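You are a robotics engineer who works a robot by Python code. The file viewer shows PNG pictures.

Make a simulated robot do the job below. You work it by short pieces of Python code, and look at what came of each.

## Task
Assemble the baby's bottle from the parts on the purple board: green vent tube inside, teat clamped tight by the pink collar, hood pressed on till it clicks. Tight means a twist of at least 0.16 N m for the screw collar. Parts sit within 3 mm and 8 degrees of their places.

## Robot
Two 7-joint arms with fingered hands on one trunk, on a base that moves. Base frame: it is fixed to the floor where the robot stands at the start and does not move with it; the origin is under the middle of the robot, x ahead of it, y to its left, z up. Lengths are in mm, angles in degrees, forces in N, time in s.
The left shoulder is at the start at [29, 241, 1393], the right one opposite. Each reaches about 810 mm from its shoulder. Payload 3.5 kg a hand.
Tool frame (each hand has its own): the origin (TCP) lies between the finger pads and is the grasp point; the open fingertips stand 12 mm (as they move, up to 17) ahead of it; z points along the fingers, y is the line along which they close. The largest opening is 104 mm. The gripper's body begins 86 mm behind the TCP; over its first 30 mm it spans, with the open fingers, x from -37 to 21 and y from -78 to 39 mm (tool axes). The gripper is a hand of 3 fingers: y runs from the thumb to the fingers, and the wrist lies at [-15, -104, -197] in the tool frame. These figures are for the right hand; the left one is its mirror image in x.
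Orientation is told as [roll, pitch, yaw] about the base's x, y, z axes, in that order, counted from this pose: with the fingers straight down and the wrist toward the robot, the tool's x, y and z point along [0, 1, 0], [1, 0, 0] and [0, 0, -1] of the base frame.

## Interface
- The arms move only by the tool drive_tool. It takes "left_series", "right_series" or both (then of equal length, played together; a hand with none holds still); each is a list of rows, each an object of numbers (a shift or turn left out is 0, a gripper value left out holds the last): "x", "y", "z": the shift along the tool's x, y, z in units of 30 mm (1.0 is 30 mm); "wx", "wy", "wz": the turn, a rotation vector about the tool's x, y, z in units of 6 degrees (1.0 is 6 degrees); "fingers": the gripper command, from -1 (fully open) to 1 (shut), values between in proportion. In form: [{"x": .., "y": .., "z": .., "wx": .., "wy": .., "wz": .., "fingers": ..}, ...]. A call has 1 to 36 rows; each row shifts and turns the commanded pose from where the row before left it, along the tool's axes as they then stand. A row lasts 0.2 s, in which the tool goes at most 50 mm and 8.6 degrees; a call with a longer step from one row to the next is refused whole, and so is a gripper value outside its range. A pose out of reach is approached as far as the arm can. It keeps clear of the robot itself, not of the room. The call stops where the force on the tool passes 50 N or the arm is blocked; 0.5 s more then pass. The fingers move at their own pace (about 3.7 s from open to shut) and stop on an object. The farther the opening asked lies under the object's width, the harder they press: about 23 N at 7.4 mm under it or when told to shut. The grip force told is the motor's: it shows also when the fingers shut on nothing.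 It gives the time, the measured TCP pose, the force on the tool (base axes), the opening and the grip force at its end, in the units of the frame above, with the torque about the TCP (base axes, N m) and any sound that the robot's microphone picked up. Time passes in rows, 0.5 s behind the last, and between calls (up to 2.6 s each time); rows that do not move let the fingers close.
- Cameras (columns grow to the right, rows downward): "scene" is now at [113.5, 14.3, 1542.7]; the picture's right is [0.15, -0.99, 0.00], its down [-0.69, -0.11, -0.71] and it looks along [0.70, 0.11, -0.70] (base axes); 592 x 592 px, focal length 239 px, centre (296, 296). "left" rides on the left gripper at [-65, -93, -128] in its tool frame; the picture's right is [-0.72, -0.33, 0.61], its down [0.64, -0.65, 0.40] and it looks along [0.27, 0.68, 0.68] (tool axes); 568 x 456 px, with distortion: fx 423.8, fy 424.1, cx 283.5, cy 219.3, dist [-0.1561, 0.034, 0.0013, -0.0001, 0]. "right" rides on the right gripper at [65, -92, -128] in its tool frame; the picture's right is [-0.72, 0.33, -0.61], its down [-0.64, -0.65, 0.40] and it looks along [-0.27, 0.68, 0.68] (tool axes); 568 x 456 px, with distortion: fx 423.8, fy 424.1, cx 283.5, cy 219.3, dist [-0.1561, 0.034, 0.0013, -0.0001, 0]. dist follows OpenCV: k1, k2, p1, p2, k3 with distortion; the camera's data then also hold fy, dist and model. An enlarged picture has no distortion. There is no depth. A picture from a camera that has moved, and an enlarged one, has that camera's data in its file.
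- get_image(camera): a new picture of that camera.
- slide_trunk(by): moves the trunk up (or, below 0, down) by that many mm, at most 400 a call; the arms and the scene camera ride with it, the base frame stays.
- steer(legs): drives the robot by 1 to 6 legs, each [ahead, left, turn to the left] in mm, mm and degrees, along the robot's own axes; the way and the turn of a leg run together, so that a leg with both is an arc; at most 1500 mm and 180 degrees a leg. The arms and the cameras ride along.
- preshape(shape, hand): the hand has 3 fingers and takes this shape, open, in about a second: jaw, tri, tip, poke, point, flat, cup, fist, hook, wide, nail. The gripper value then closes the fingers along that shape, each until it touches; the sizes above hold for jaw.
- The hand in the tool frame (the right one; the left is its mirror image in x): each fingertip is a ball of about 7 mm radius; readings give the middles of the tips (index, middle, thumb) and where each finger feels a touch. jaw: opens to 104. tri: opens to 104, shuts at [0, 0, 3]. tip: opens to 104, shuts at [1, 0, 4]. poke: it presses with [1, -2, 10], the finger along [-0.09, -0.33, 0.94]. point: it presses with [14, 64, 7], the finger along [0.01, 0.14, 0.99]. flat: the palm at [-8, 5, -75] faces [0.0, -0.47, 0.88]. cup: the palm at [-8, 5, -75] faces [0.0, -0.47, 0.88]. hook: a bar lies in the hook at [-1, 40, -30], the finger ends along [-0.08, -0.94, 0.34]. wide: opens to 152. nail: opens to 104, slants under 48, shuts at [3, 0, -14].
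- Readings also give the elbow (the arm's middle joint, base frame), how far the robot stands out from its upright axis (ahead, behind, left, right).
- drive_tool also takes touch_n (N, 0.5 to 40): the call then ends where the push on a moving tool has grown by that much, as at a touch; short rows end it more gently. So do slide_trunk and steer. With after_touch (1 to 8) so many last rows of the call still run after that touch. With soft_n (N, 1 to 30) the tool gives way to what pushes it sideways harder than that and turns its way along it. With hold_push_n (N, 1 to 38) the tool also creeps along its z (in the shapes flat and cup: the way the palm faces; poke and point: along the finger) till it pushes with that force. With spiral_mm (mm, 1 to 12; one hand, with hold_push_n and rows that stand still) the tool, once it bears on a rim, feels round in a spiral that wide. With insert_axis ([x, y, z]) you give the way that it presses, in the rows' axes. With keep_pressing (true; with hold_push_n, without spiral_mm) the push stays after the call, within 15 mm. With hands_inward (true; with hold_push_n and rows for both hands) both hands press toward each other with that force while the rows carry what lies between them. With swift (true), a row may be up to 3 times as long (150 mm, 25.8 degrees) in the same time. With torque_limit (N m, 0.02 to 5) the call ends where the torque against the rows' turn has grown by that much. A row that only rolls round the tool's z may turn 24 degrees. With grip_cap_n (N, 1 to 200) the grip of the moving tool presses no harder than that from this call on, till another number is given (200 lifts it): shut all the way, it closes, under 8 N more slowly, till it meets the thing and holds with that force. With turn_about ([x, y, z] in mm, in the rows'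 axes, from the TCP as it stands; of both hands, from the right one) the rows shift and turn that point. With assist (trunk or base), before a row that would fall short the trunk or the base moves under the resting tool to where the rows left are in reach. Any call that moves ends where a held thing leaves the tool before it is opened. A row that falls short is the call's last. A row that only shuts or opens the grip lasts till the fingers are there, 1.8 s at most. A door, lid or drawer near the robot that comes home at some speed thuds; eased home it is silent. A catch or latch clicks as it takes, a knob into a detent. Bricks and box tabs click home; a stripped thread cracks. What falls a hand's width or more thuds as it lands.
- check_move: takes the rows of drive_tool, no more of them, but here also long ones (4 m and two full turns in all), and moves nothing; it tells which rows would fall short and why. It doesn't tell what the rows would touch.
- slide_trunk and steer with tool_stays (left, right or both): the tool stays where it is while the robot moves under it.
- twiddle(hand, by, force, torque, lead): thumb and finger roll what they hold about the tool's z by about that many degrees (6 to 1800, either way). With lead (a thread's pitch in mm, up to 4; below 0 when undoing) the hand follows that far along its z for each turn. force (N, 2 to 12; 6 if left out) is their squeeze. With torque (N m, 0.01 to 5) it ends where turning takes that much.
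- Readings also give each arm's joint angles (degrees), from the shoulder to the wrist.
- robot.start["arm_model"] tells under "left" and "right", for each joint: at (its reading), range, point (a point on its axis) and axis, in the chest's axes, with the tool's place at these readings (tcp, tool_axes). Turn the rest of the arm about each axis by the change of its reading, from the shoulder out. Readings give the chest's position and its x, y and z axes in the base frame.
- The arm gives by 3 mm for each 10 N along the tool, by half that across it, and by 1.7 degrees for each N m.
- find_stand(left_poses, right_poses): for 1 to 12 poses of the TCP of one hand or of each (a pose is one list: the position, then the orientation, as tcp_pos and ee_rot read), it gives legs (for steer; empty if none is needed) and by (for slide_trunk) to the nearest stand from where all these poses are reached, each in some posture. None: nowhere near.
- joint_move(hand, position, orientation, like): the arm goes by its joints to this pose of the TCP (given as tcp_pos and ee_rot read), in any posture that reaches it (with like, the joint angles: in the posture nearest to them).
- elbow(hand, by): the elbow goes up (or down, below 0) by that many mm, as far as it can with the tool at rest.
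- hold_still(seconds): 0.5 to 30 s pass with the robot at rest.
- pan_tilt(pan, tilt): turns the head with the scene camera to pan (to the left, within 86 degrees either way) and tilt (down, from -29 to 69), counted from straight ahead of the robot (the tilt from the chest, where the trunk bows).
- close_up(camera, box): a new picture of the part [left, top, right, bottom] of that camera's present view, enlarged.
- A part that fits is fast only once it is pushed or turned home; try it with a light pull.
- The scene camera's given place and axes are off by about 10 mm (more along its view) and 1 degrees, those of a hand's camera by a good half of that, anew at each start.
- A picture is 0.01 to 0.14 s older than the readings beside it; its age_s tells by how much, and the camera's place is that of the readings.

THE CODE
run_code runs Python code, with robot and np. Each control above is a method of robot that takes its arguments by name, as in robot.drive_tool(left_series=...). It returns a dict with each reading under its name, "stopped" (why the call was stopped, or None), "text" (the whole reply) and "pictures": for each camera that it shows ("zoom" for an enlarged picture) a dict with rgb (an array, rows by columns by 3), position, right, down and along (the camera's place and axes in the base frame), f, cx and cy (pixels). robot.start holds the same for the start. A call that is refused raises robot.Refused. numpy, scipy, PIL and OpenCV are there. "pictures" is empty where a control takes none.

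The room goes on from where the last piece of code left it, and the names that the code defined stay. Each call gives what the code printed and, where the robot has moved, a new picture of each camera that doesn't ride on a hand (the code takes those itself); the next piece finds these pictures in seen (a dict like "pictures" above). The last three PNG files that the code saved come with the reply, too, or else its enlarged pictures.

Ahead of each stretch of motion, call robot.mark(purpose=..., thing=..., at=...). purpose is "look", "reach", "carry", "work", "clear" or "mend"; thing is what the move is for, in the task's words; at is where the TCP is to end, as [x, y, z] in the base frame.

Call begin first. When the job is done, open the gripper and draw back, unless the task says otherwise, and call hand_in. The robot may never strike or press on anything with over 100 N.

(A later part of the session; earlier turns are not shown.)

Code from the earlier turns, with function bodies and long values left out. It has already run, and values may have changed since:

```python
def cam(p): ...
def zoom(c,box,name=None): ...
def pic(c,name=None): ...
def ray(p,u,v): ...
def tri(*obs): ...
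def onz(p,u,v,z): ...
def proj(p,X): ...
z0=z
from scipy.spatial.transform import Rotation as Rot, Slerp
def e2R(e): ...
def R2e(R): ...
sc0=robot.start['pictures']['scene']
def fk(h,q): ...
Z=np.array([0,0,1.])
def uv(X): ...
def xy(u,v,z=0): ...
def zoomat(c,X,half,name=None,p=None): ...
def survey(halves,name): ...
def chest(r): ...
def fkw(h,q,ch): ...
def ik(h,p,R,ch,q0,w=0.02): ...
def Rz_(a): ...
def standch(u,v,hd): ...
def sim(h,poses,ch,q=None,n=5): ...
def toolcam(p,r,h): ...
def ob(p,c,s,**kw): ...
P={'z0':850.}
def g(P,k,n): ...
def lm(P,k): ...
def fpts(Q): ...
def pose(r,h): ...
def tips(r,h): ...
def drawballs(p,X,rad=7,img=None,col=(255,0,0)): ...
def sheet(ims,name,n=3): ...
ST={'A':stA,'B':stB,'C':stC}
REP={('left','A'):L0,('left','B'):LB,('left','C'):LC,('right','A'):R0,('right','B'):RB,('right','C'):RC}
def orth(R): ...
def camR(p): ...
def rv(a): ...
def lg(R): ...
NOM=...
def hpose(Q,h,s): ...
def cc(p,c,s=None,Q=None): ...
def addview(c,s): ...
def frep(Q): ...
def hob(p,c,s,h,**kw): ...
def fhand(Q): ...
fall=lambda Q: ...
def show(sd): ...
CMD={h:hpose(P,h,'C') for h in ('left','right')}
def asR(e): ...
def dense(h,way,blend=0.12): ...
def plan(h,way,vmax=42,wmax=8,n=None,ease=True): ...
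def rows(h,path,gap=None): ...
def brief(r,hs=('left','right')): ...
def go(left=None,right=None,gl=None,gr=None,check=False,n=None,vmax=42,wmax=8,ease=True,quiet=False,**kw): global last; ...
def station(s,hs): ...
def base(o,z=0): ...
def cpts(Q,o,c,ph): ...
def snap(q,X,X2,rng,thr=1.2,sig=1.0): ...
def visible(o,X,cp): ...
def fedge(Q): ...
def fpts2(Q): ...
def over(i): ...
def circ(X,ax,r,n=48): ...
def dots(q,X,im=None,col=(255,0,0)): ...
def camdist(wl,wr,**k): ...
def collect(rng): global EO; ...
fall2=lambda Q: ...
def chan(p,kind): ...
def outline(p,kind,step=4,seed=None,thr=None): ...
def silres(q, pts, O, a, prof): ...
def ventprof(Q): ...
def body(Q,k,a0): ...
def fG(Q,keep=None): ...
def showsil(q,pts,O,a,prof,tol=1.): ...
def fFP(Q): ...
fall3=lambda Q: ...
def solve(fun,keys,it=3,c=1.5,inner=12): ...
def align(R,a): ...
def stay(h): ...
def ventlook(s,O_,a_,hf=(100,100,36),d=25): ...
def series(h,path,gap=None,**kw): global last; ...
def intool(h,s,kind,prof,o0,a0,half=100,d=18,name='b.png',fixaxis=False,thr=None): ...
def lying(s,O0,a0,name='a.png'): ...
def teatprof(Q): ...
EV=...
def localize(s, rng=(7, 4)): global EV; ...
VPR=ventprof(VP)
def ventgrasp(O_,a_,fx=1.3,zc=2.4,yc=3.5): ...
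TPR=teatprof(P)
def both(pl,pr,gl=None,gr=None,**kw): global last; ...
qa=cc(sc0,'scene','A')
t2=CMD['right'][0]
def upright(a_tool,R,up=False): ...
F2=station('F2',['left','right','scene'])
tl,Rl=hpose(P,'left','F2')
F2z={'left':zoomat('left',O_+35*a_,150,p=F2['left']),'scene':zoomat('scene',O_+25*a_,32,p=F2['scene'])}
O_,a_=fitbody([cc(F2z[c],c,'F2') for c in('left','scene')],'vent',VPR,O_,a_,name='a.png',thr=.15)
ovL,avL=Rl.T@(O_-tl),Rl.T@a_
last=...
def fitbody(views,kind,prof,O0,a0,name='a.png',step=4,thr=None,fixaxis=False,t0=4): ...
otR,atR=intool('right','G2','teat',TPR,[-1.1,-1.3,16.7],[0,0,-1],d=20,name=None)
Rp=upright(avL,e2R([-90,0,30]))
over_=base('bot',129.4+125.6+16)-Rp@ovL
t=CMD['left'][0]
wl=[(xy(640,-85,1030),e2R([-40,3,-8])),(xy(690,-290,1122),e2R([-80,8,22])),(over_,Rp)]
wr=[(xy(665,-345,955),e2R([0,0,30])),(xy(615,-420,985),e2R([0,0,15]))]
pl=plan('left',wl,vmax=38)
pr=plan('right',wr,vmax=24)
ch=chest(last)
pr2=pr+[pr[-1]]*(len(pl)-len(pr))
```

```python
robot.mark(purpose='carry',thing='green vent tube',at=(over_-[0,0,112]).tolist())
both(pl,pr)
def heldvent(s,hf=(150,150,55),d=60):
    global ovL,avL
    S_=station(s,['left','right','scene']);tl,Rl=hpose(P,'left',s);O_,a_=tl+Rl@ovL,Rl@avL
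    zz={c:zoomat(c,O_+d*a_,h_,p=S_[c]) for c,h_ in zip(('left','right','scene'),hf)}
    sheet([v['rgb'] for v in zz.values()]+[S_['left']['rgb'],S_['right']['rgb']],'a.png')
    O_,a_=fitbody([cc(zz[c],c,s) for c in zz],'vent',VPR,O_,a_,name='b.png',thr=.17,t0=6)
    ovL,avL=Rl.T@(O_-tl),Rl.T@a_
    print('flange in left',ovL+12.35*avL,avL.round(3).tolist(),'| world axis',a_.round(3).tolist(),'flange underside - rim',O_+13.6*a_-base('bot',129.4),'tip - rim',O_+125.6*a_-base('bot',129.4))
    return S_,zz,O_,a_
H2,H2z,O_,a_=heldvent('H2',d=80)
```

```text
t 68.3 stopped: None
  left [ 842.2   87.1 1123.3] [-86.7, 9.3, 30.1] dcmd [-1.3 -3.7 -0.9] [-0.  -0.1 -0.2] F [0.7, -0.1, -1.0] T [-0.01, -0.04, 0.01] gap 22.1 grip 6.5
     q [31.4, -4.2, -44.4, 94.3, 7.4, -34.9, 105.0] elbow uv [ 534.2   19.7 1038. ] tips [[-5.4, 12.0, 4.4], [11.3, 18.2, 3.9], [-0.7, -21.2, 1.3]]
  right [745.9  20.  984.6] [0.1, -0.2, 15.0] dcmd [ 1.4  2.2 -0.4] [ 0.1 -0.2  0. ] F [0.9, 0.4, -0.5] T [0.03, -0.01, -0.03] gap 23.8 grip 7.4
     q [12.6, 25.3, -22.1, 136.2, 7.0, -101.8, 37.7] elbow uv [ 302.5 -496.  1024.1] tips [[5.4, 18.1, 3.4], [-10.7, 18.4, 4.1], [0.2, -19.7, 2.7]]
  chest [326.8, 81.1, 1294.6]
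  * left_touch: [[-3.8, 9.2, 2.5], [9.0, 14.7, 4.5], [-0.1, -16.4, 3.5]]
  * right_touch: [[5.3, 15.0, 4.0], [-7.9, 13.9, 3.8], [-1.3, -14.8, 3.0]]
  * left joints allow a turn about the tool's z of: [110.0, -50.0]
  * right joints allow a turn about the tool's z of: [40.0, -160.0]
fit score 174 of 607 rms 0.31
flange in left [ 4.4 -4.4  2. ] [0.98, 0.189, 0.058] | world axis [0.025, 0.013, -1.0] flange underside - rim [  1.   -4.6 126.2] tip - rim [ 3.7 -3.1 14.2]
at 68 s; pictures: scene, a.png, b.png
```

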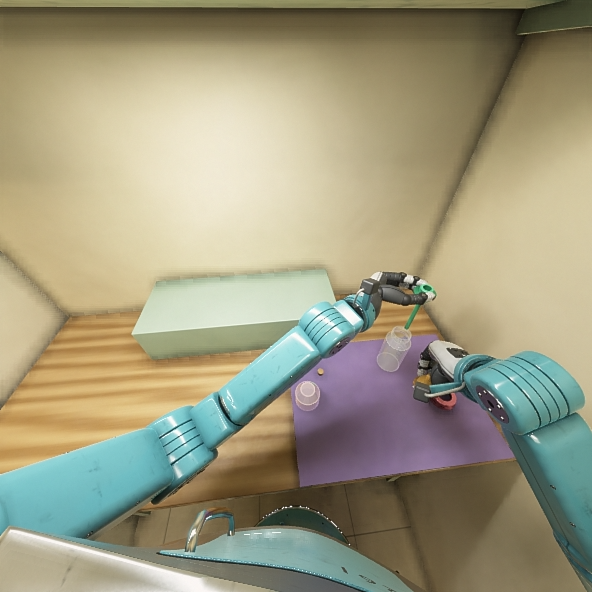

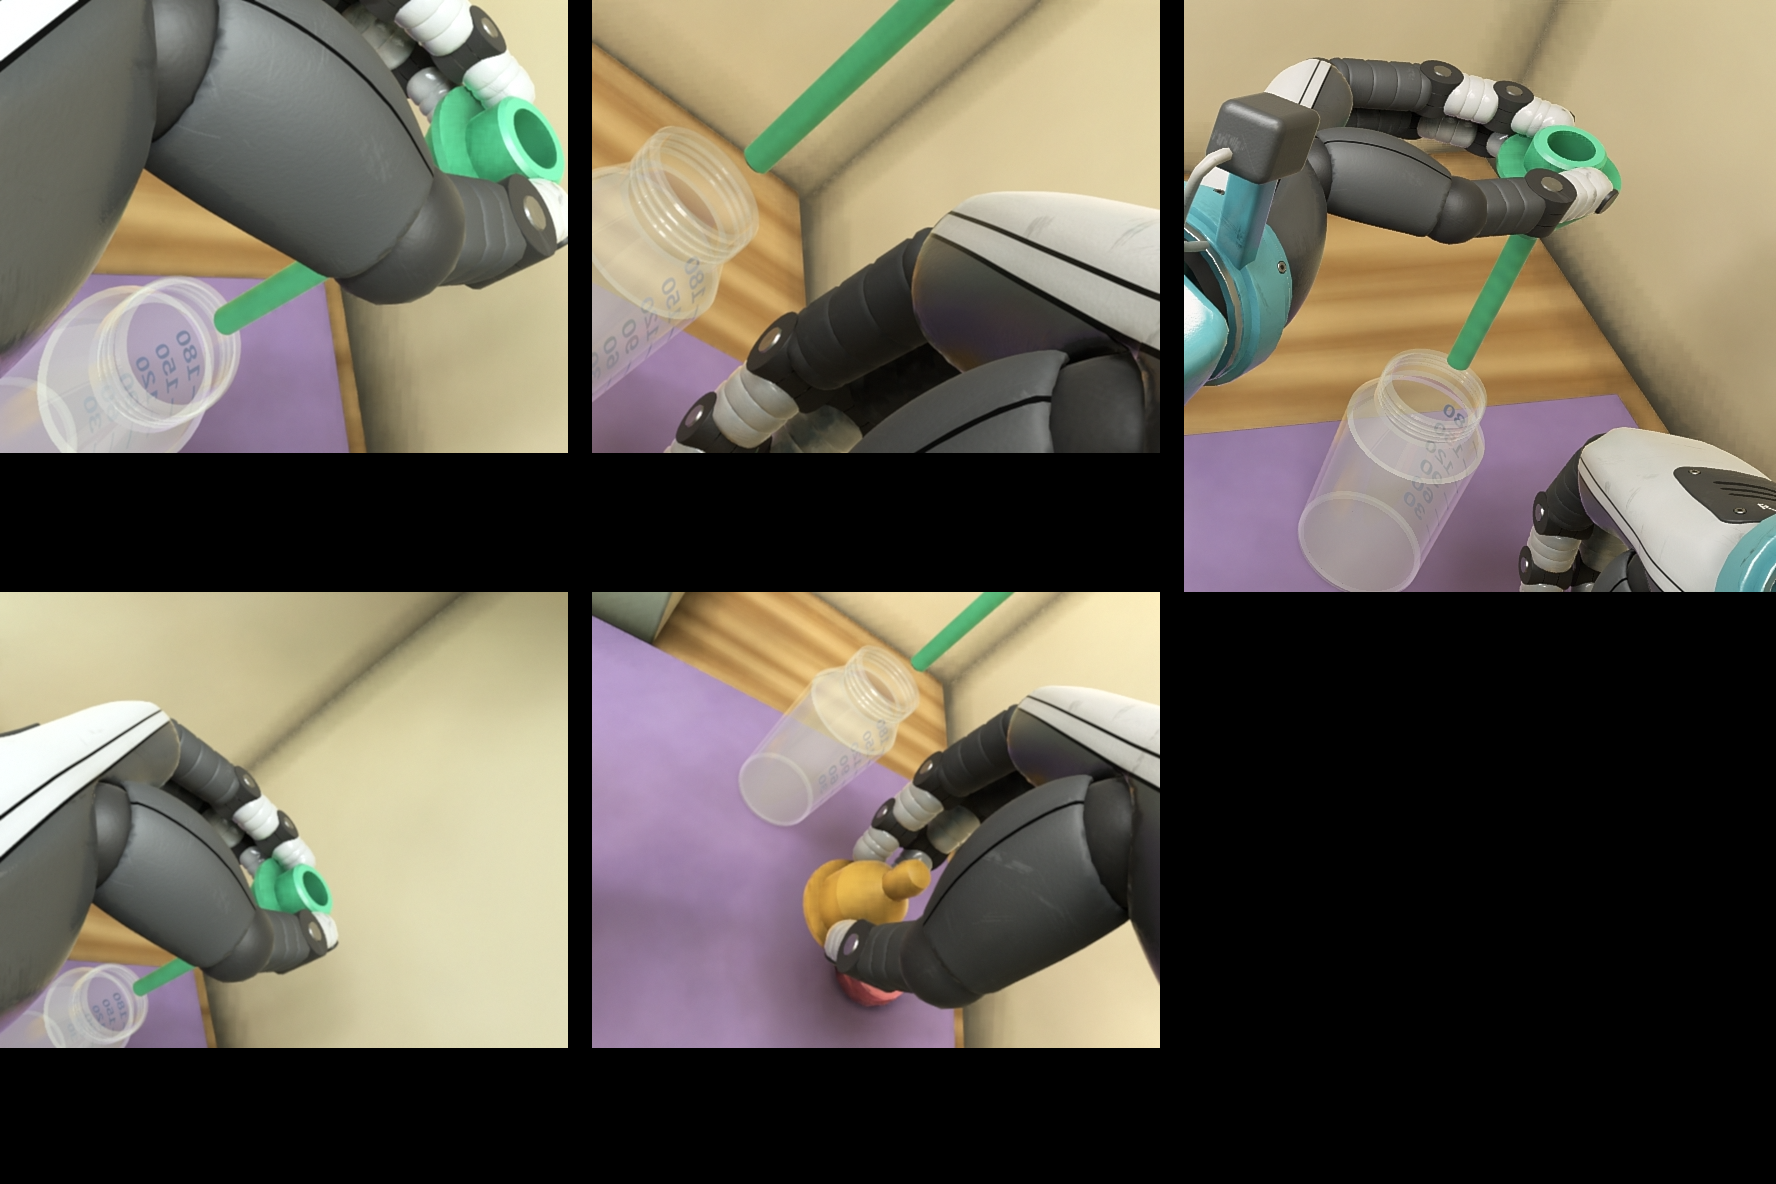

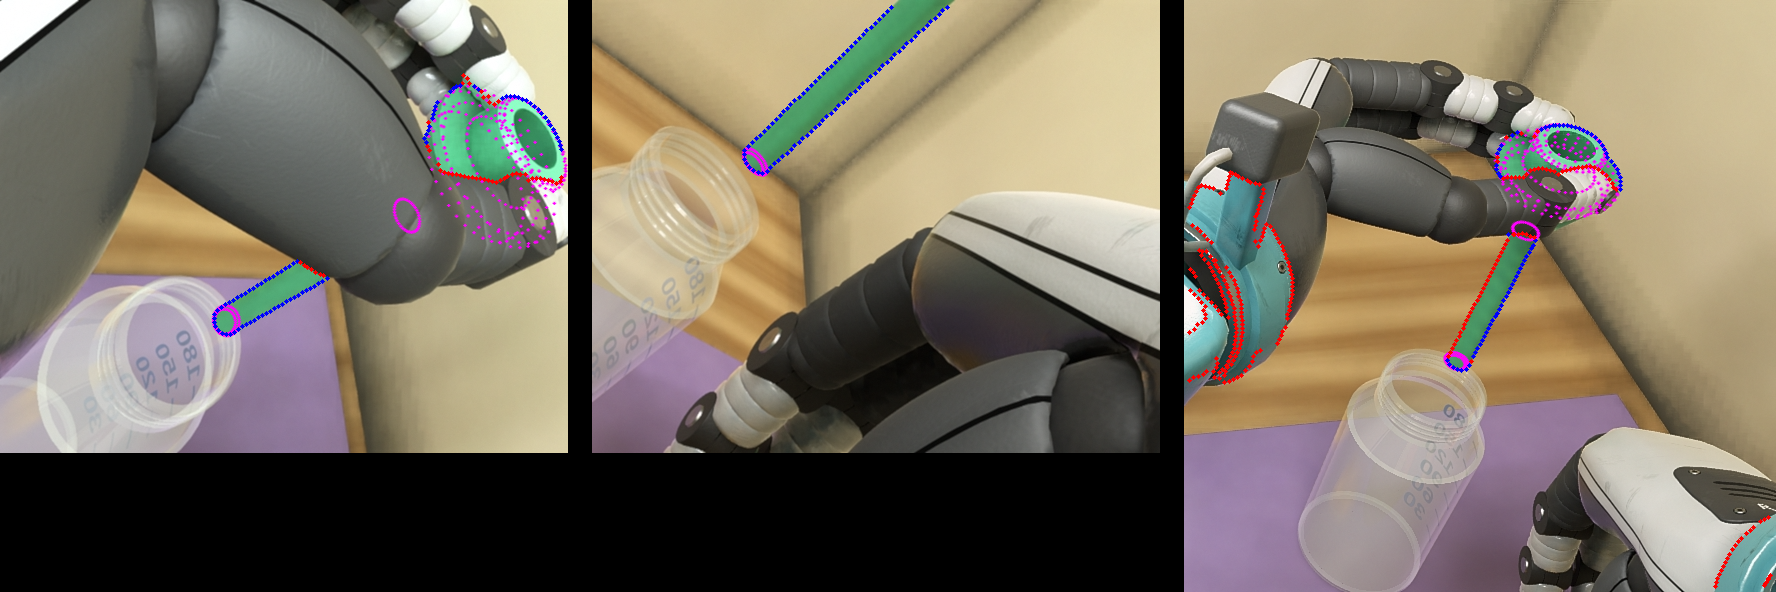

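```python
EV+=[(zoomat('right',base('bot',65),125,p=H2['right']),'right','H2','bot'),(zoomat('scene',base('bot',65),32,p=H2['scene']),'scene','H2','bot'),(H2z['left'],'left','H2','bot')]
sheet(localize('H2'),'c.png')
CMD['left']=hpose(P,'left','H2')
Rp=upright(avL,CMD['left'][1]);tin=base('bot',129.4+13.6+21)-Rp@ovL
go(left=[(tin+[0,0,75],Rp),(tin,Rp)],vmax=20)
I2,I2z,O_,a_=heldvent('I2',hf=(130,100,30),d=35)
```

```text
edge rms 1.2891562632191085 {'left': [0.19, -0.65, -0.41, -0.07, 0.03, -0.07], 'right': [-0.76, -0.86, -0.16, 0.03, 0.04, -0.07], 'scene': [0.04, -0.57, -0.61, -0.07, -0.03, 0.04]}
t 70.1 stopped: None
  left [ 841.5   92.4 1017.3] [-86.5, 10.9, 30.1] dcmd [ 0.1  0.7 -0.7] [0.1 0.1 0. ] F [-0.1, -0.6, -0.3] T [-0.01, 0.03, 0.01] gap 22.1 grip 6.2
     q [27.3, -2.1, -47.3, 79.6, 5.4, -16.6, 107.1] elbow uv [ 516.1   35.5 1027. ] tips [[-5.4, 12.0, 4.4], [11.3, 18.2, 3.9], [-0.7, -21.2, 1.3]]
  chest [326.9, 81.0, 1294.7]
  * left_touch: [[-3.7, 8.4, 2.6], [10.3, 13.8, 4.0], [-0.4, -17.2, 3.1]]
  * right_touch: [[5.8, 14.1, 4.4], [-8.0, 14.1, 3.6], [-1.7, -15.0, 2.5]]
  * left joints allow a turn about the tool's z of: [70.0, -130.0]
fit score 145 of 526 rms 0.31
flange in left [ 3.  -4.4  1. ] [0.978, 0.193, 0.08] | world axis [0.014, -0.015, -1.0] flange underside - rim [-0.1  1.6 21.8] tip - rim [  1.4  -0.1 -90.2]
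at 70 s; pictures: scene, c.png, a.png, b.png
```

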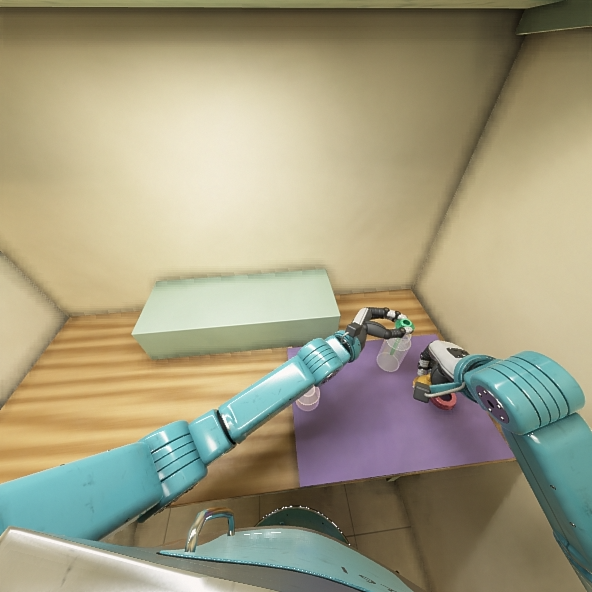

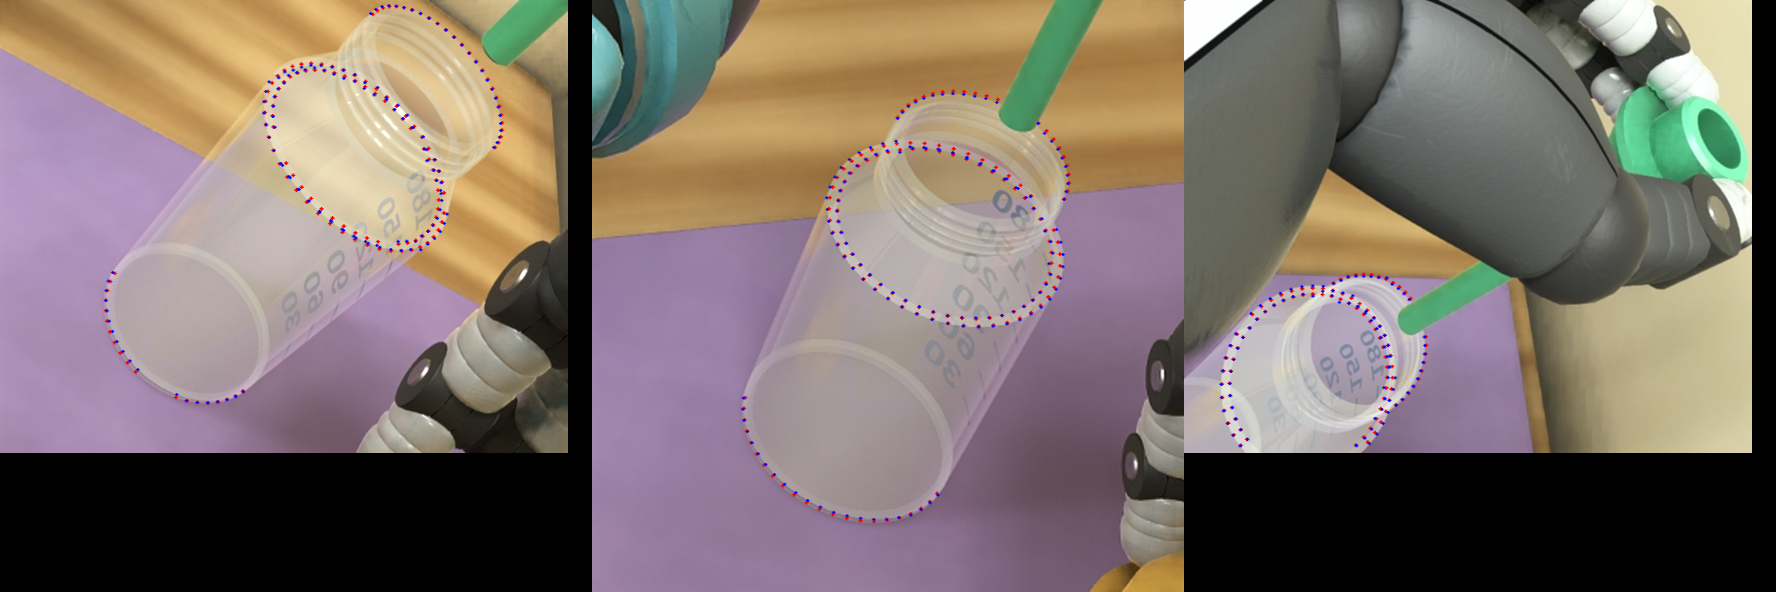

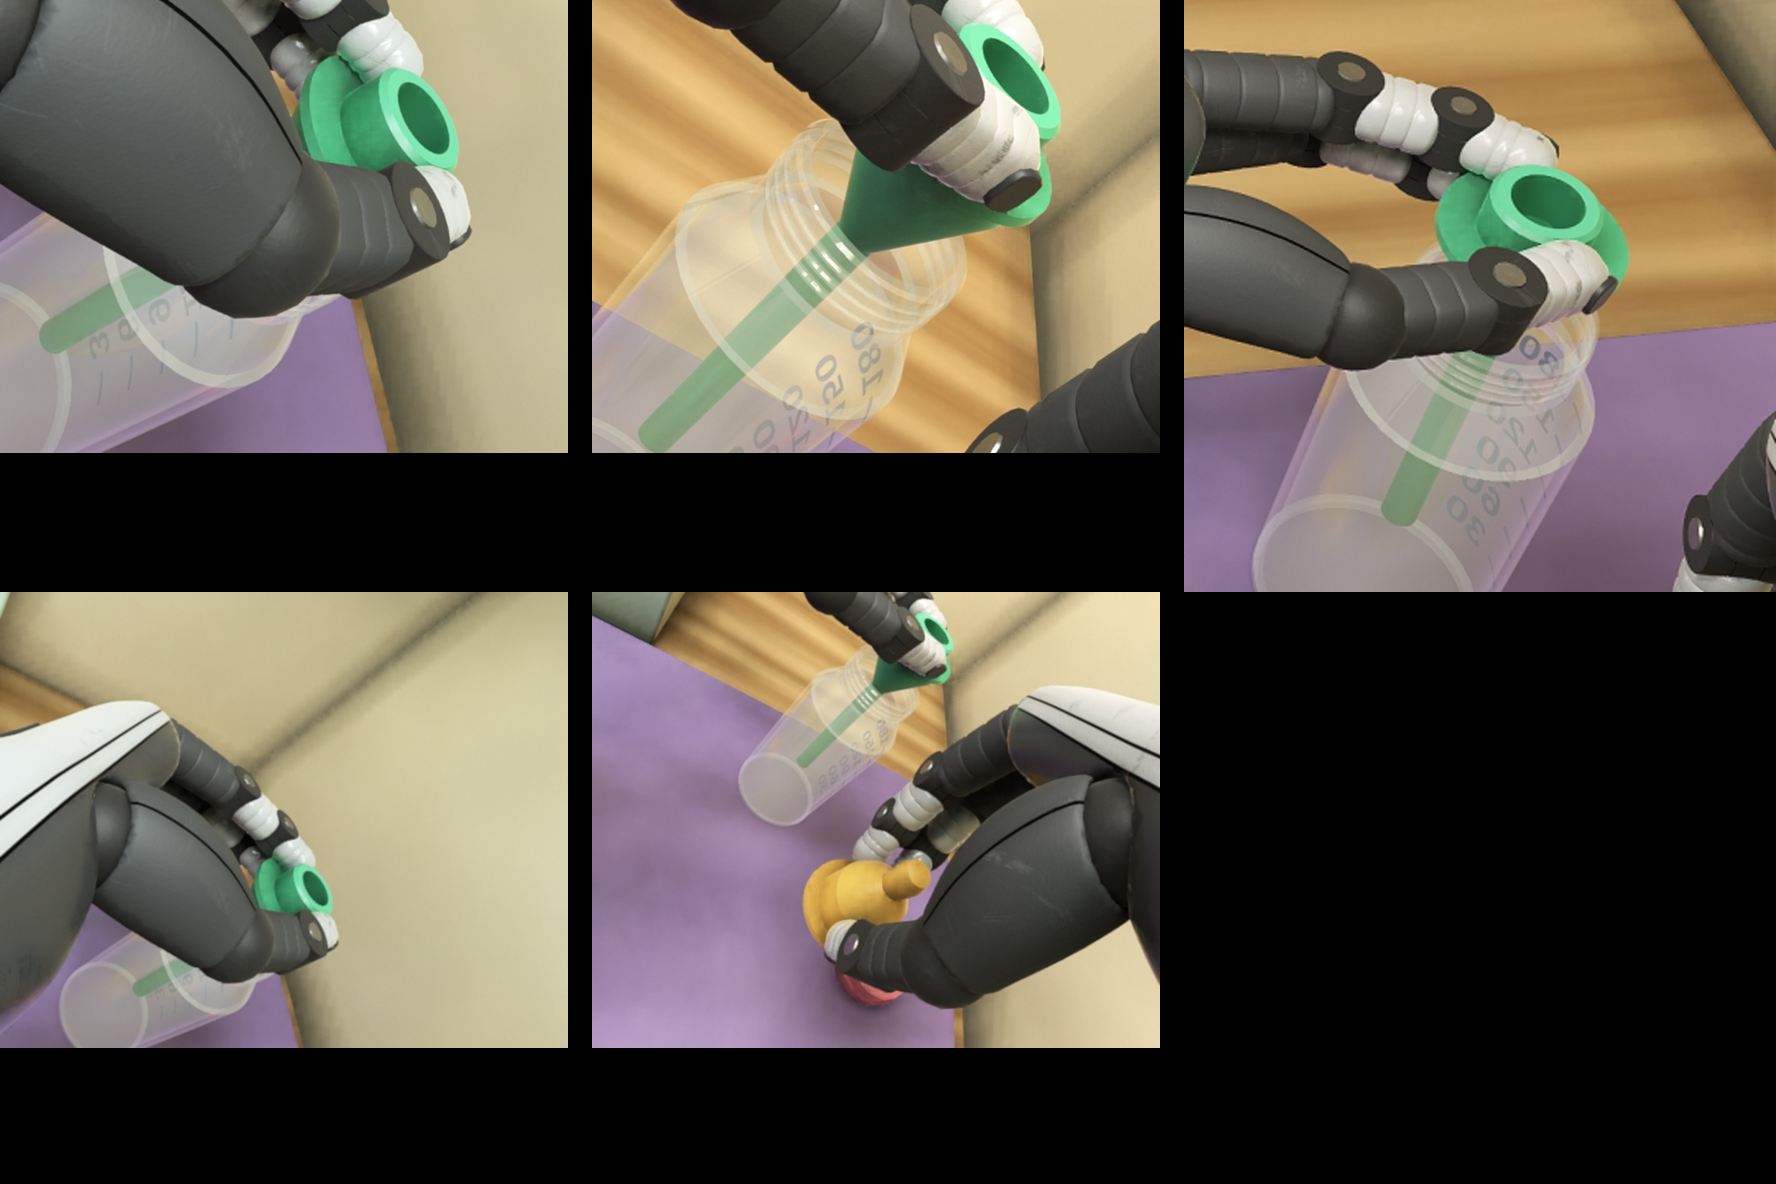

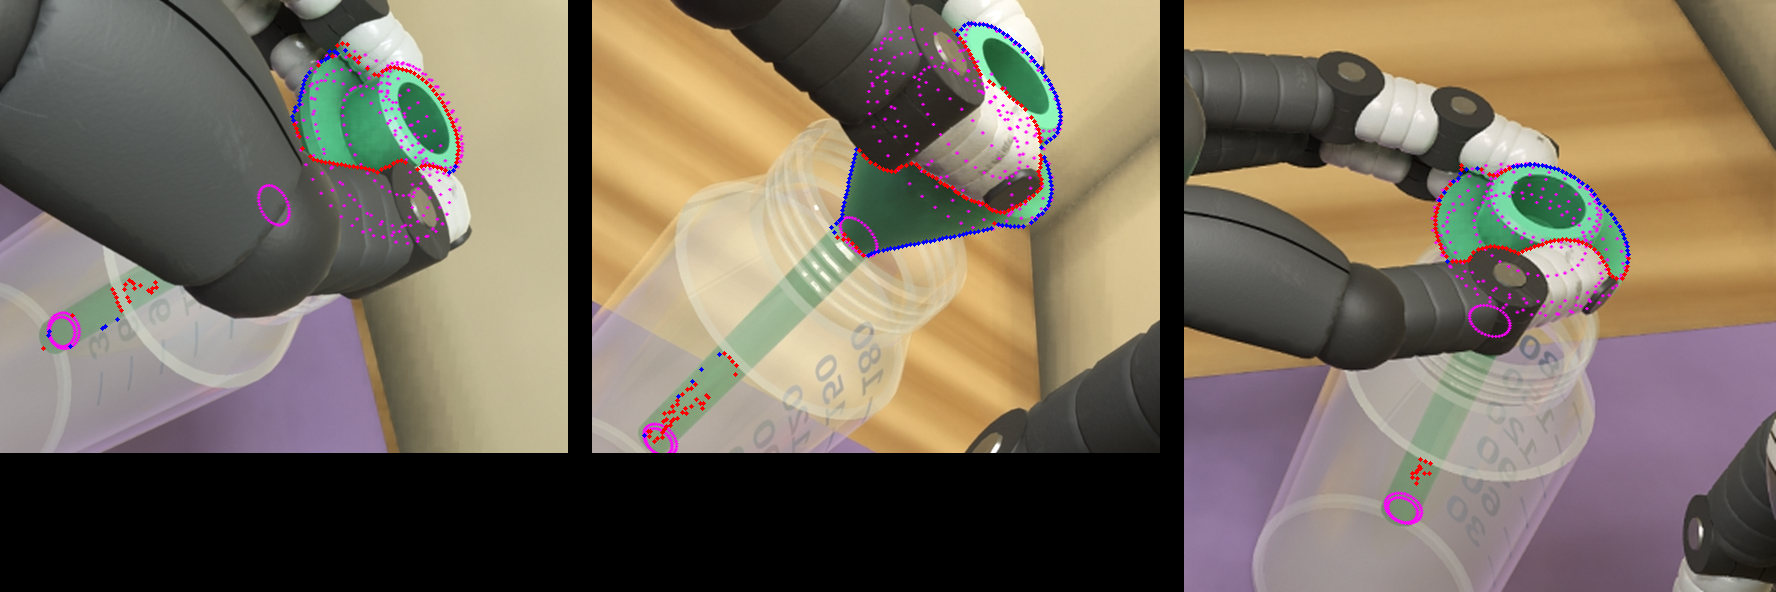

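```python
t,R=CMD['left']
robot.mark(purpose='clear',thing='green vent tube',at=(t+[0,-0.8,-2]).tolist())
series('left',[(t+[0,-0.8,-2],R)]*8,gap=[0,30,36,44,52,60,70,84])
J2=station('J2',['left','right','scene'])
J2z={c:zoomat(c,base('bot',95),h_,p=J2[c]) for c,h_ in zip(('left','right','scene'),(170,125,32))}
sheet([v['rgb'] for v in J2z.values()],'a.png')
O_,a_=fitbody([cc(J2z[c],c,'J2') for c in J2z],'vent',VPR,base('bot',143),-Z,name='b.png',thr=.2)
print(O_+13.6*a_-base('bot',129.4),a_.round(3).tolist())
```

```text
t 74.1 stopped: None
  left [ 843.5   92.2 1015.8] [-86.5, 10.9, 30.2] dcmd [ 2.1  1.3 -0.2] [0.1 0.1 0.1] F [0.6, -0.6, 0.1] T [-0.02, 0.01, 0.02] gap 83.0 grip 0.0
     q [27.2, -2.2, -47.3, 79.5, 5.4, -16.4, 107.0] elbow uv [ 519.5   33.3 1025.2] tips [[-6.1, 49.3, 4.1], [11.1, 49.0, 3.5], [1.4, -50.1, 3.3]]
  chest [326.8, 81.0, 1294.7]
  * left_mean force: [-0.1, 0.01, 0.05]
  * right_mean force: [0.01, -0.03, -0.13]
  * right_touch: [[3.8, 14.2, 4.4], [-7.5, 13.1, 3.6], [-1.4, -14.2, 3.6]]
  * left joints allow a turn about the tool's z of: [70.0, -130.0]
fit score 73 of 247 rms 0.29
[-1.7  0.6  1.1] [-0.014, -0.03, -0.999]
at 74 s; pictures: scene, a.png, b.png
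```

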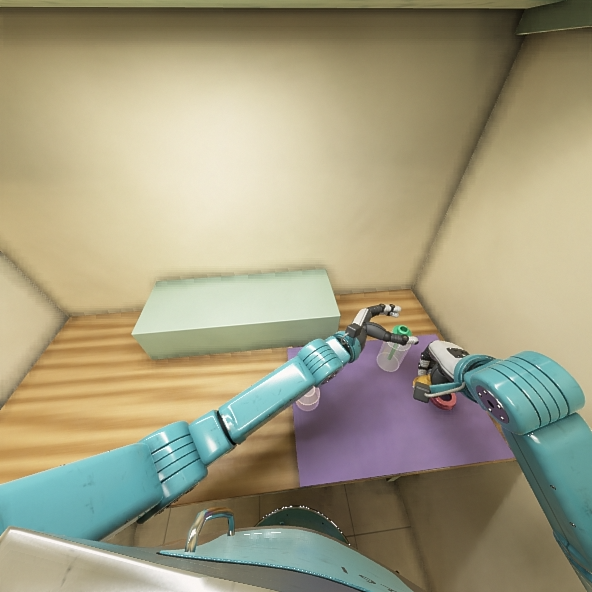

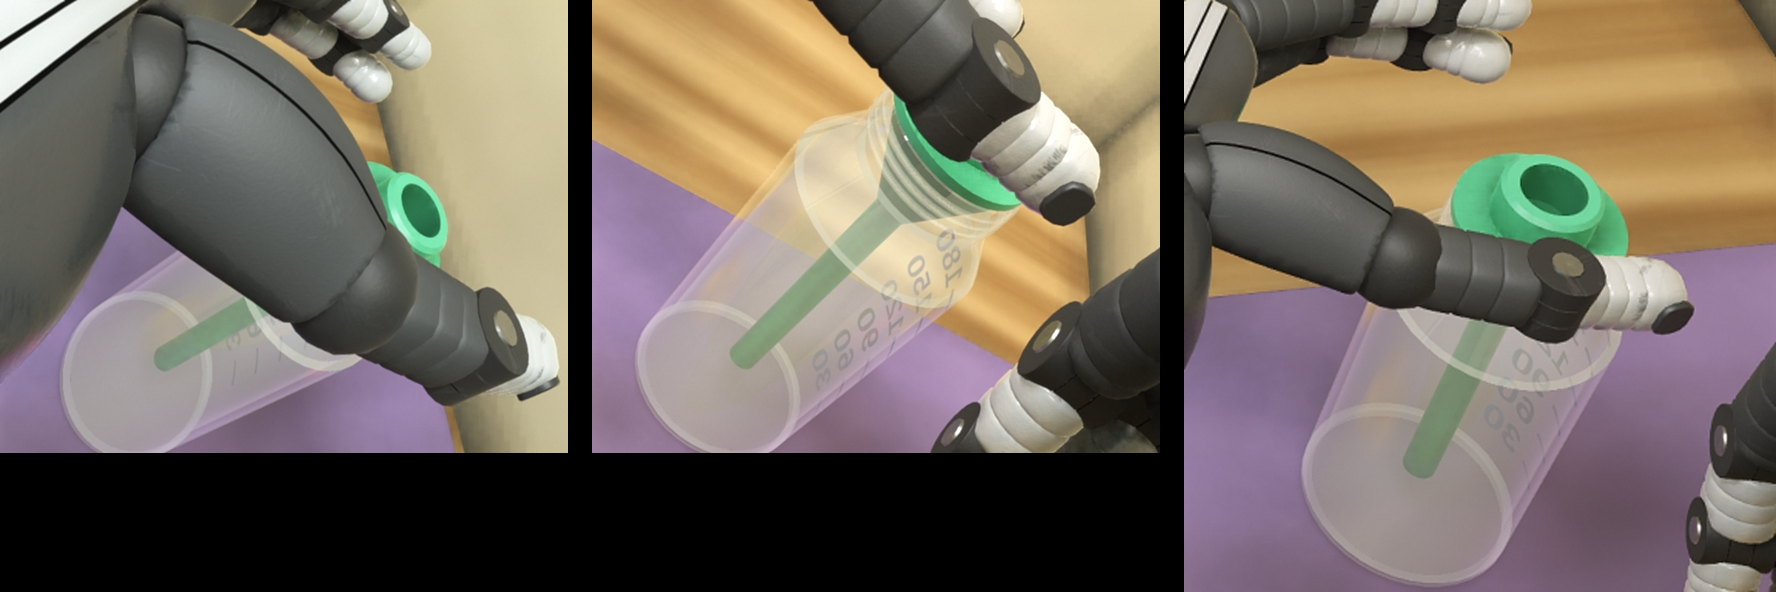

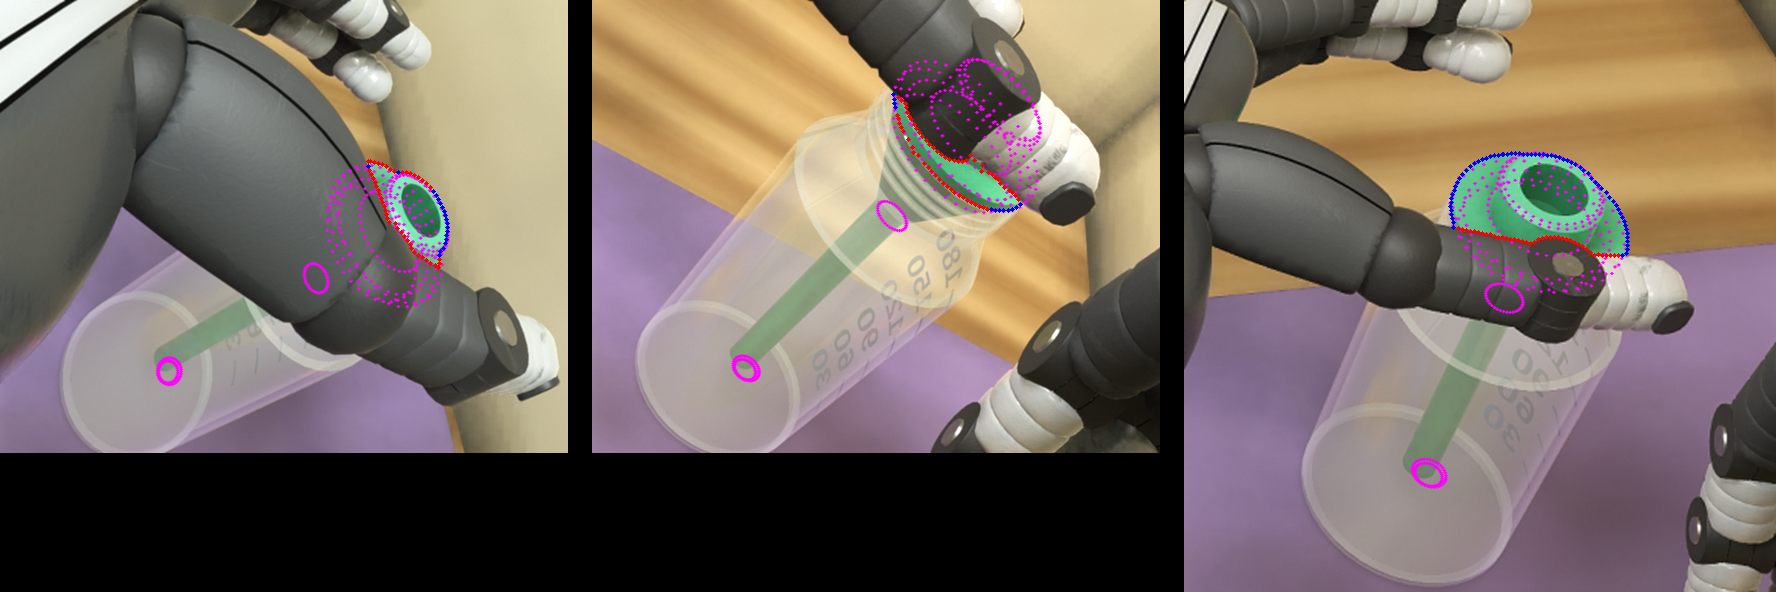

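```python
def fitbottle(views,O0,a0=Z,fixaxis=False,name='c.png',rngs=(8,5,3)):
    for i in range(5): P[f'bb{i}']=float(O0[i]) if i<3 else 0.
    cs=[(0,P['r.bot_b']),(P['bot_sh'],P['r.bot_sh']),(P['bot_sh'],P['r.bot_shi'])]
    def pts(Q,d,r,ph):
        O,a=body(Q,'bb',a0);e1=np.cross(a,[0,1,0]);e1/=np.linalg.norm(e1);e2=np.cross(a,e1);return O+d*a+r*(np.cos(ph)[:,None]*e1+np.sin(ph)[:,None]*e2)
    ph0=np.linspace(0,2*np.pi,72,endpoint=False)
    for rng in rngs:
        E=[]
        for q in views:
            for d,r in cs:
                X=pts(P,d,r,ph0);m,n,ok,pr=snap(q,X,pts(P,d,r,ph0+.01),rng if d==0 else min(rng,4))
                ok&=(pr.mean(-1).min(1)>95)&((pr[...,0]-pr[...,1]).min(1)>-12)
                if d==0:
                    O=body(P,'bb',a0)[0];v=(q['position']-O)[:2];ok&=((X-O)[:,:2]@v)/r/np.linalg.norm(v)>.15
                if ok.sum()>3: E.append((q,d,r,ph0[ok],m[ok],n[ok]))
        f=lambda Q:np.r_[np.concatenate([((proj(q,pts(Q,d,r,ph))-m)*n).sum(1)/1.5 for q,d,r,ph,m,n in E]),(Q['bb2']-P['z0'])/.3]
        solve(f,[f'bb{i}' for i in range(3 if fixaxis else 5)],it=2)
    O,a=body(P,'bb',a0);print('bottle',O,a.round(3).tolist(),'rms px %.2f'%(np.sqrt(np.median(f(P)**2))*1.5))
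    if name: sheet([dots(q,np.vstack([pts(P,d,r,ph0) for d,r in cs])) for q in views],name)
    for i in range(5): del P[f'bb{i}']
    return O,a
B0,aB=fitbottle([cc(J2z[c],c,'J2') for c in J2z],base('bot'),fixaxis=True,name=None);print(B0-base('bot'))
CMD['left']=hpose(P,'left','J2')
Rb=e2R([-67,0,30]);hz=Rb[:,2]*[1,1,0];hz/=np.linalg.norm(hz)
tb=np.r_[B0[:2],P['z0']+62]-2*hz
wl=[(tb+[0,0,55]-3*hz,e2R([-80,5,30])),(tb,Rb)]
go(left=wl,vmax=20,check=True)
robot.mark(purpose='reach',thing='bottle (to steady it)',at=tb.tolist())
go(left=wl,vmax=20,gl=76)
K2=station('K2',['left','right','scene'])
K2z={c:zoomat(c,base('bot',75),h_,p=K2[c]) for c,h_ in zip(('left','right','scene'),(230,135,36))}
sheet([v['rgb'] for v in K2z.values()],'a.png')
B1,aB=fitbottle([cc(K2z[c],c,'K2') for c in K2z],B0,fixaxis=True)
O_,a_=fitbody([cc(K2z[c],c,'K2') for c in K2z],'vent',VPR[:5],B1+[0,0,143],-Z,name='b.png',thr=.2)
print(O_+13.6*a_-B1,a_.round(3).tolist())
t,R=hpose(P,'left','K2');print('bottle axis from tcp: y',(B1-t)@R[:,1],'ahead',(B1-t)@hz)
```

```text
bottle [838.6  87.6 862.4] [0.0, 0.0, 1.0] rms px 1.00
[ 0.8 -0.1 -0.2]
6 rows: every row is in reach
left fingertips at the last pose, as now bent (base frame): [[881.0, 108.0, 928.0], [878.0, 114.0, 913.0], [794.0, 62.0, 922.0]]
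t 75.8 stopped: None
  left [835.3  87.2 924.9] [-66.8, 0.0, 29.9] dcmd [-2.3 -2.1  0.2] [ 0.2  0.1 -0.1] F [0.2, 0.7, -0.3] T [0.01, 0.04, 0.01] gap 76.6 grip 0.1
     q [29.0, -2.6, -53.9, 69.6, -11.0, -18.1, 107.0] elbow uv [ 522.3   29.4 1029.6] tips [[-6.4, 45.0, 3.8], [10.9, 45.7, 4.2], [0.4, -46.0, 3.4]]
  chest [326.9, 81.0, 1294.3]
  * right_touch: [[4.1, 13.5, 4.3], [-8.8, 13.0, 3.9], [-1.5, -14.6, 2.7]]
  * left joints allow a turn about the tool's z of: [60.0, -60.0]
bottle [838.1  87.7 863.1] [0.0, 0.0, 1.0] rms px 1.03
fit score 166 of 331 rms 0.28
[ -3.2   0.6 131.1] [0.009, -0.001, -1.0]
bottle axis from tcp: y 2.6947345253867026 ahead 0.9481827767869868
at 76 s; pictures: scene, a.png, c.png, b.png
```

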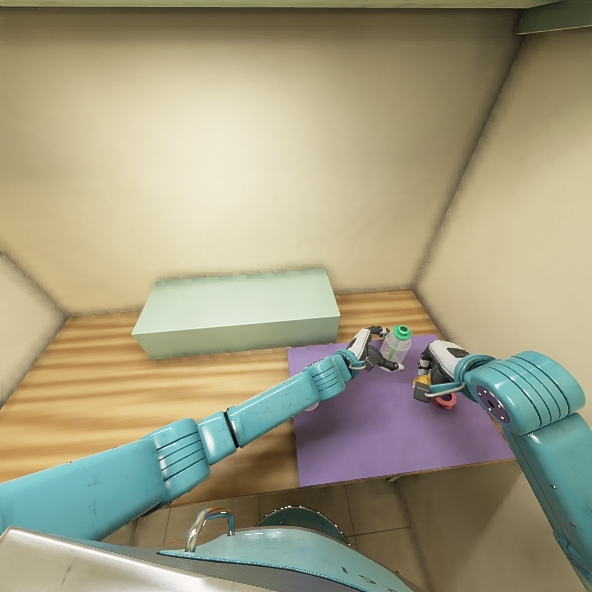

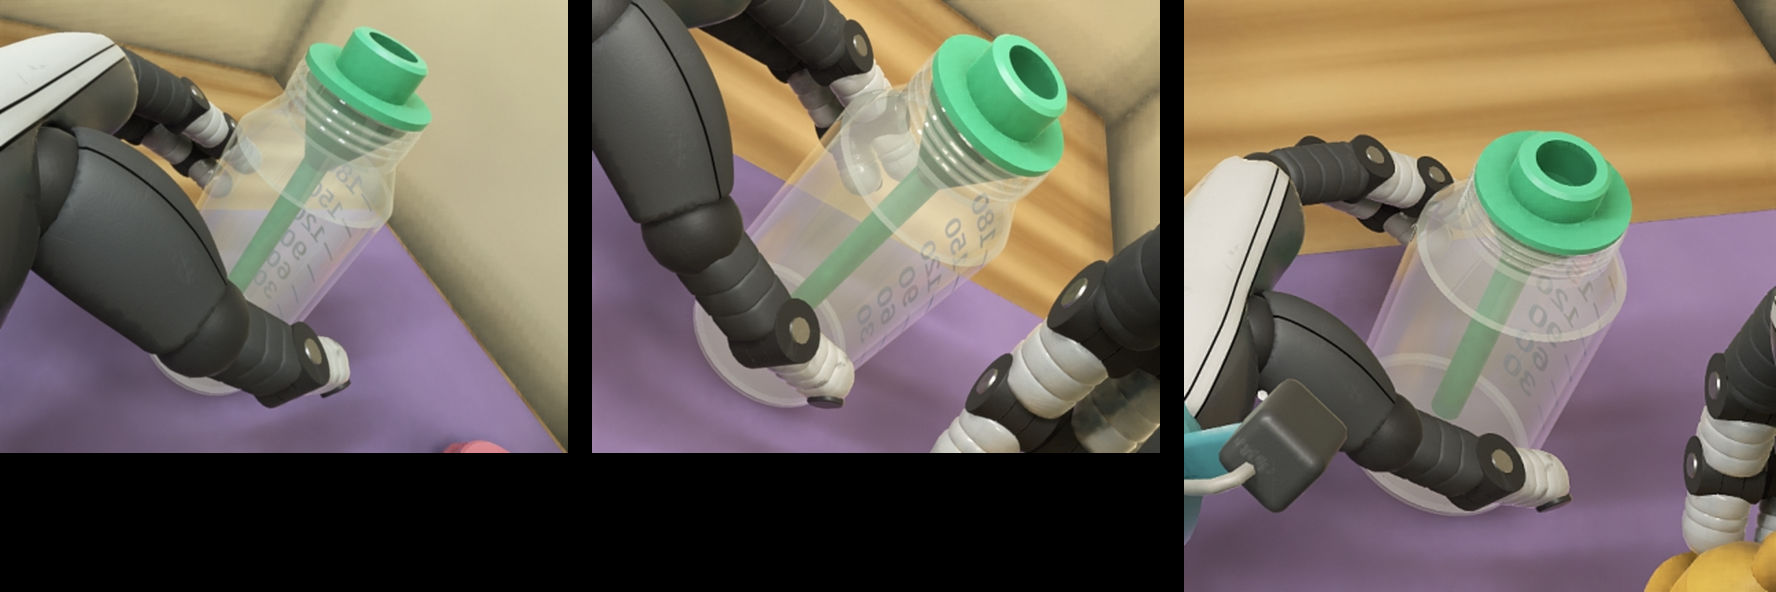

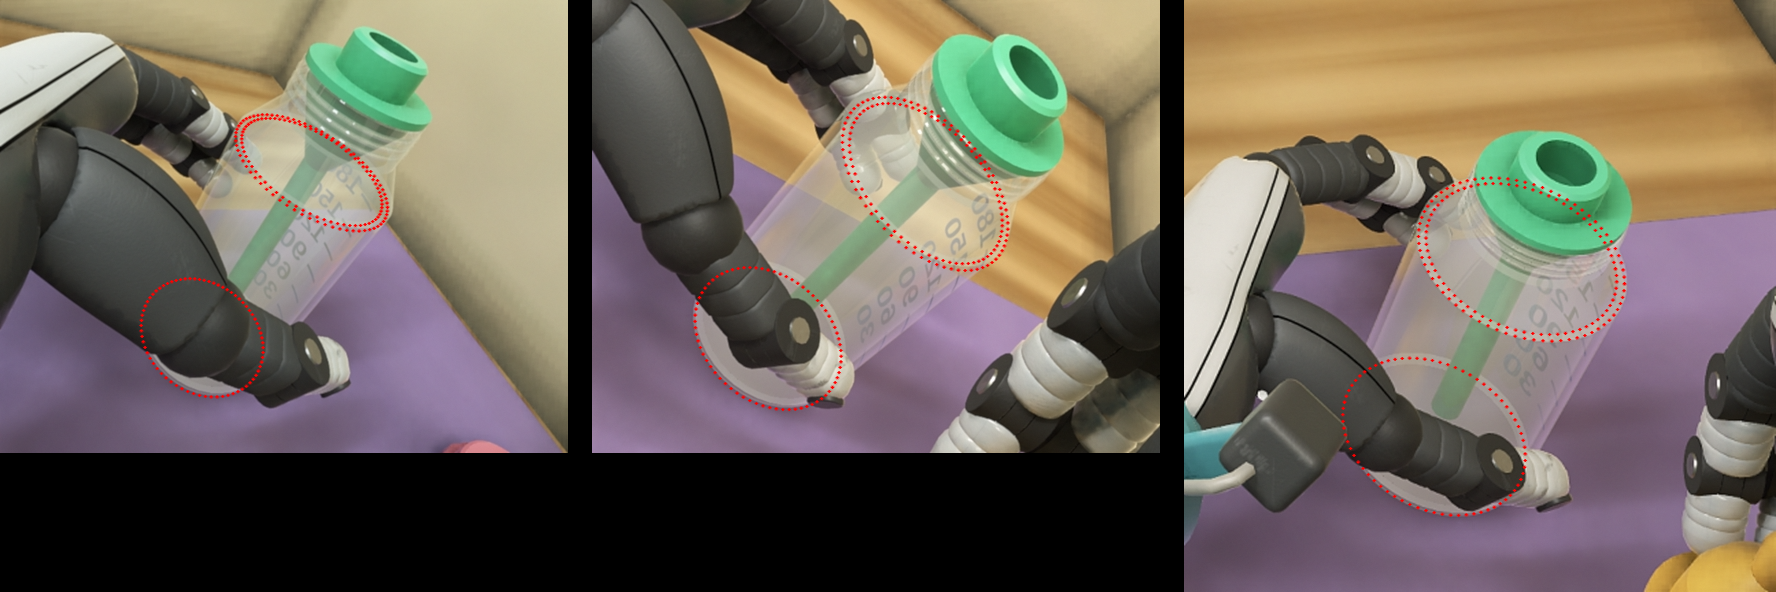

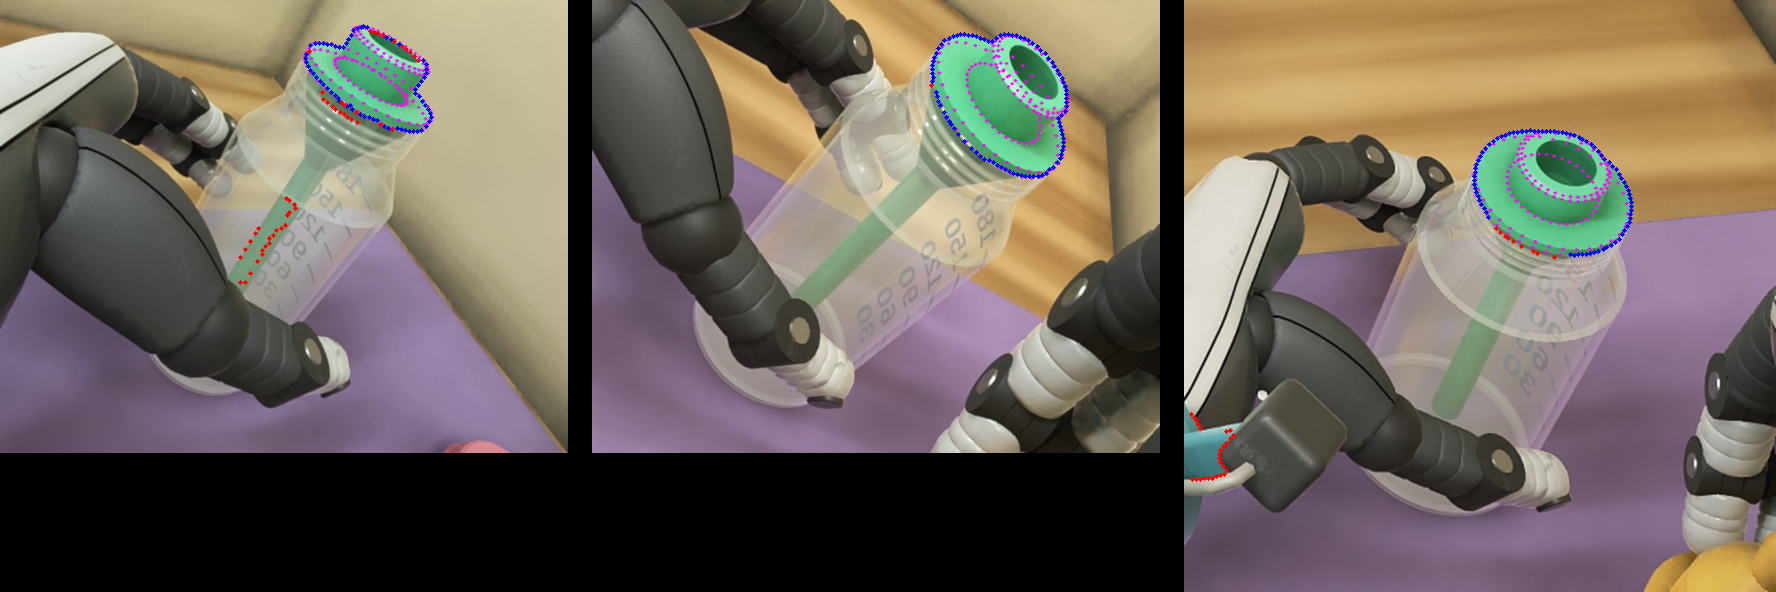

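```python
def station(s,hs):
    ST[s]=last;out={}
    for h in hs:
        out[h]=pic(h);addview(h,s)
        if h!='scene':
            REP[h,s]=p=out[h];t,R=pose(last,h);n,Rn=NOM[h];m=g(P,'n.'+h,6)
            R2=camR(p)@(Rn@rv(m[3:])).T;w=lg(R2@R.T)*.45;t2=p['position']-rv(w)@R@(n+Rn@m[:3])
            for i,x in enumerate(np.r_[(t2-t)*.45,w]): P[f'v.{h}.{s}.{i}']=float(x)
    return out
t,R=CMD['left']
robot.mark(purpose='work',thing='bottle (hold it steady)',at=t.tolist())
series('left',[(t+R@[0,1.0,0],R)]*7,gap=0,grip_cap_n=200)
L2=station('L2',['left','right','scene'])
L2z={c:zoomat(c,base('bot',75),h_,p=L2[c]) for c,h_ in zip(('left','right','scene'),(230,135,36))}
B2,aB=fitbottle([cc(L2z[c],c,'L2') for c in L2z],B0)
Os,a_=fitbody([cc(L2z[c],c,'L2') for c in L2z],'vent',VPR[:5],B2+143*aB,-aB,name='b.png',thr=.2)
print(Os,Os+13.6*a_-B2,a_.round(3).tolist())
otR,atR=intool('right','L2','teat',TPR,otR,atR,d=20,name='a.png')
```

```text
t 77.6 stopped: None
  left [836.4  88.5 924.6] [-66.7, 0.1, 29.9] dcmd [-2.1 -1.3 -0.1] [ 0.2  0.2 -0.1] F [-0.2, 0.1, -0.2] T [0.02, 0.05, 0.0] gap 48.3 grip 23.1
     q [29.4, -2.5, -54.0, 69.6, -10.4, -18.2, 106.9] elbow uv [ 524.    29.5 1029.7] tips [[-7.4, 31.6, 3.5], [11.1, 32.9, 3.8], [-0.8, -33.9, 3.0]]
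  chest [326.9, 81.0, 1294.3]
  * left_mean force: [-0.04, 0.0, 0.17]
  * left_touch: [[-5.6, 28.1, 3.0], [9.8, 29.0, 5.1], [0.1, -29.0, 2.9]]
  * right_mean force: [-0.05, 0.01, -0.08]
  * right_touch: [[4.4, 12.7, 4.4], [-8.0, 13.6, 4.4], [-2.2, -15.0, 2.7]]
  * left joints allow a turn about the tool's z of: [60.0, -80.0]
bottle [837.8  87.3 863.6] [-0.01, 0.002, 1.0] rms px 1.09
fit score 159 of 331 rms 0.29
[ 833.7   88.8 1006.3] [ -3.8   1.4 129.1] [0.026, -0.013, -1.0]
fit score 164 of 268 rms 0.12
in right tool [-2.1 -1.8 16.4] [0.056, -0.003, -0.998]
at 78 s; pictures: scene, c.png, b.png, a.png
```

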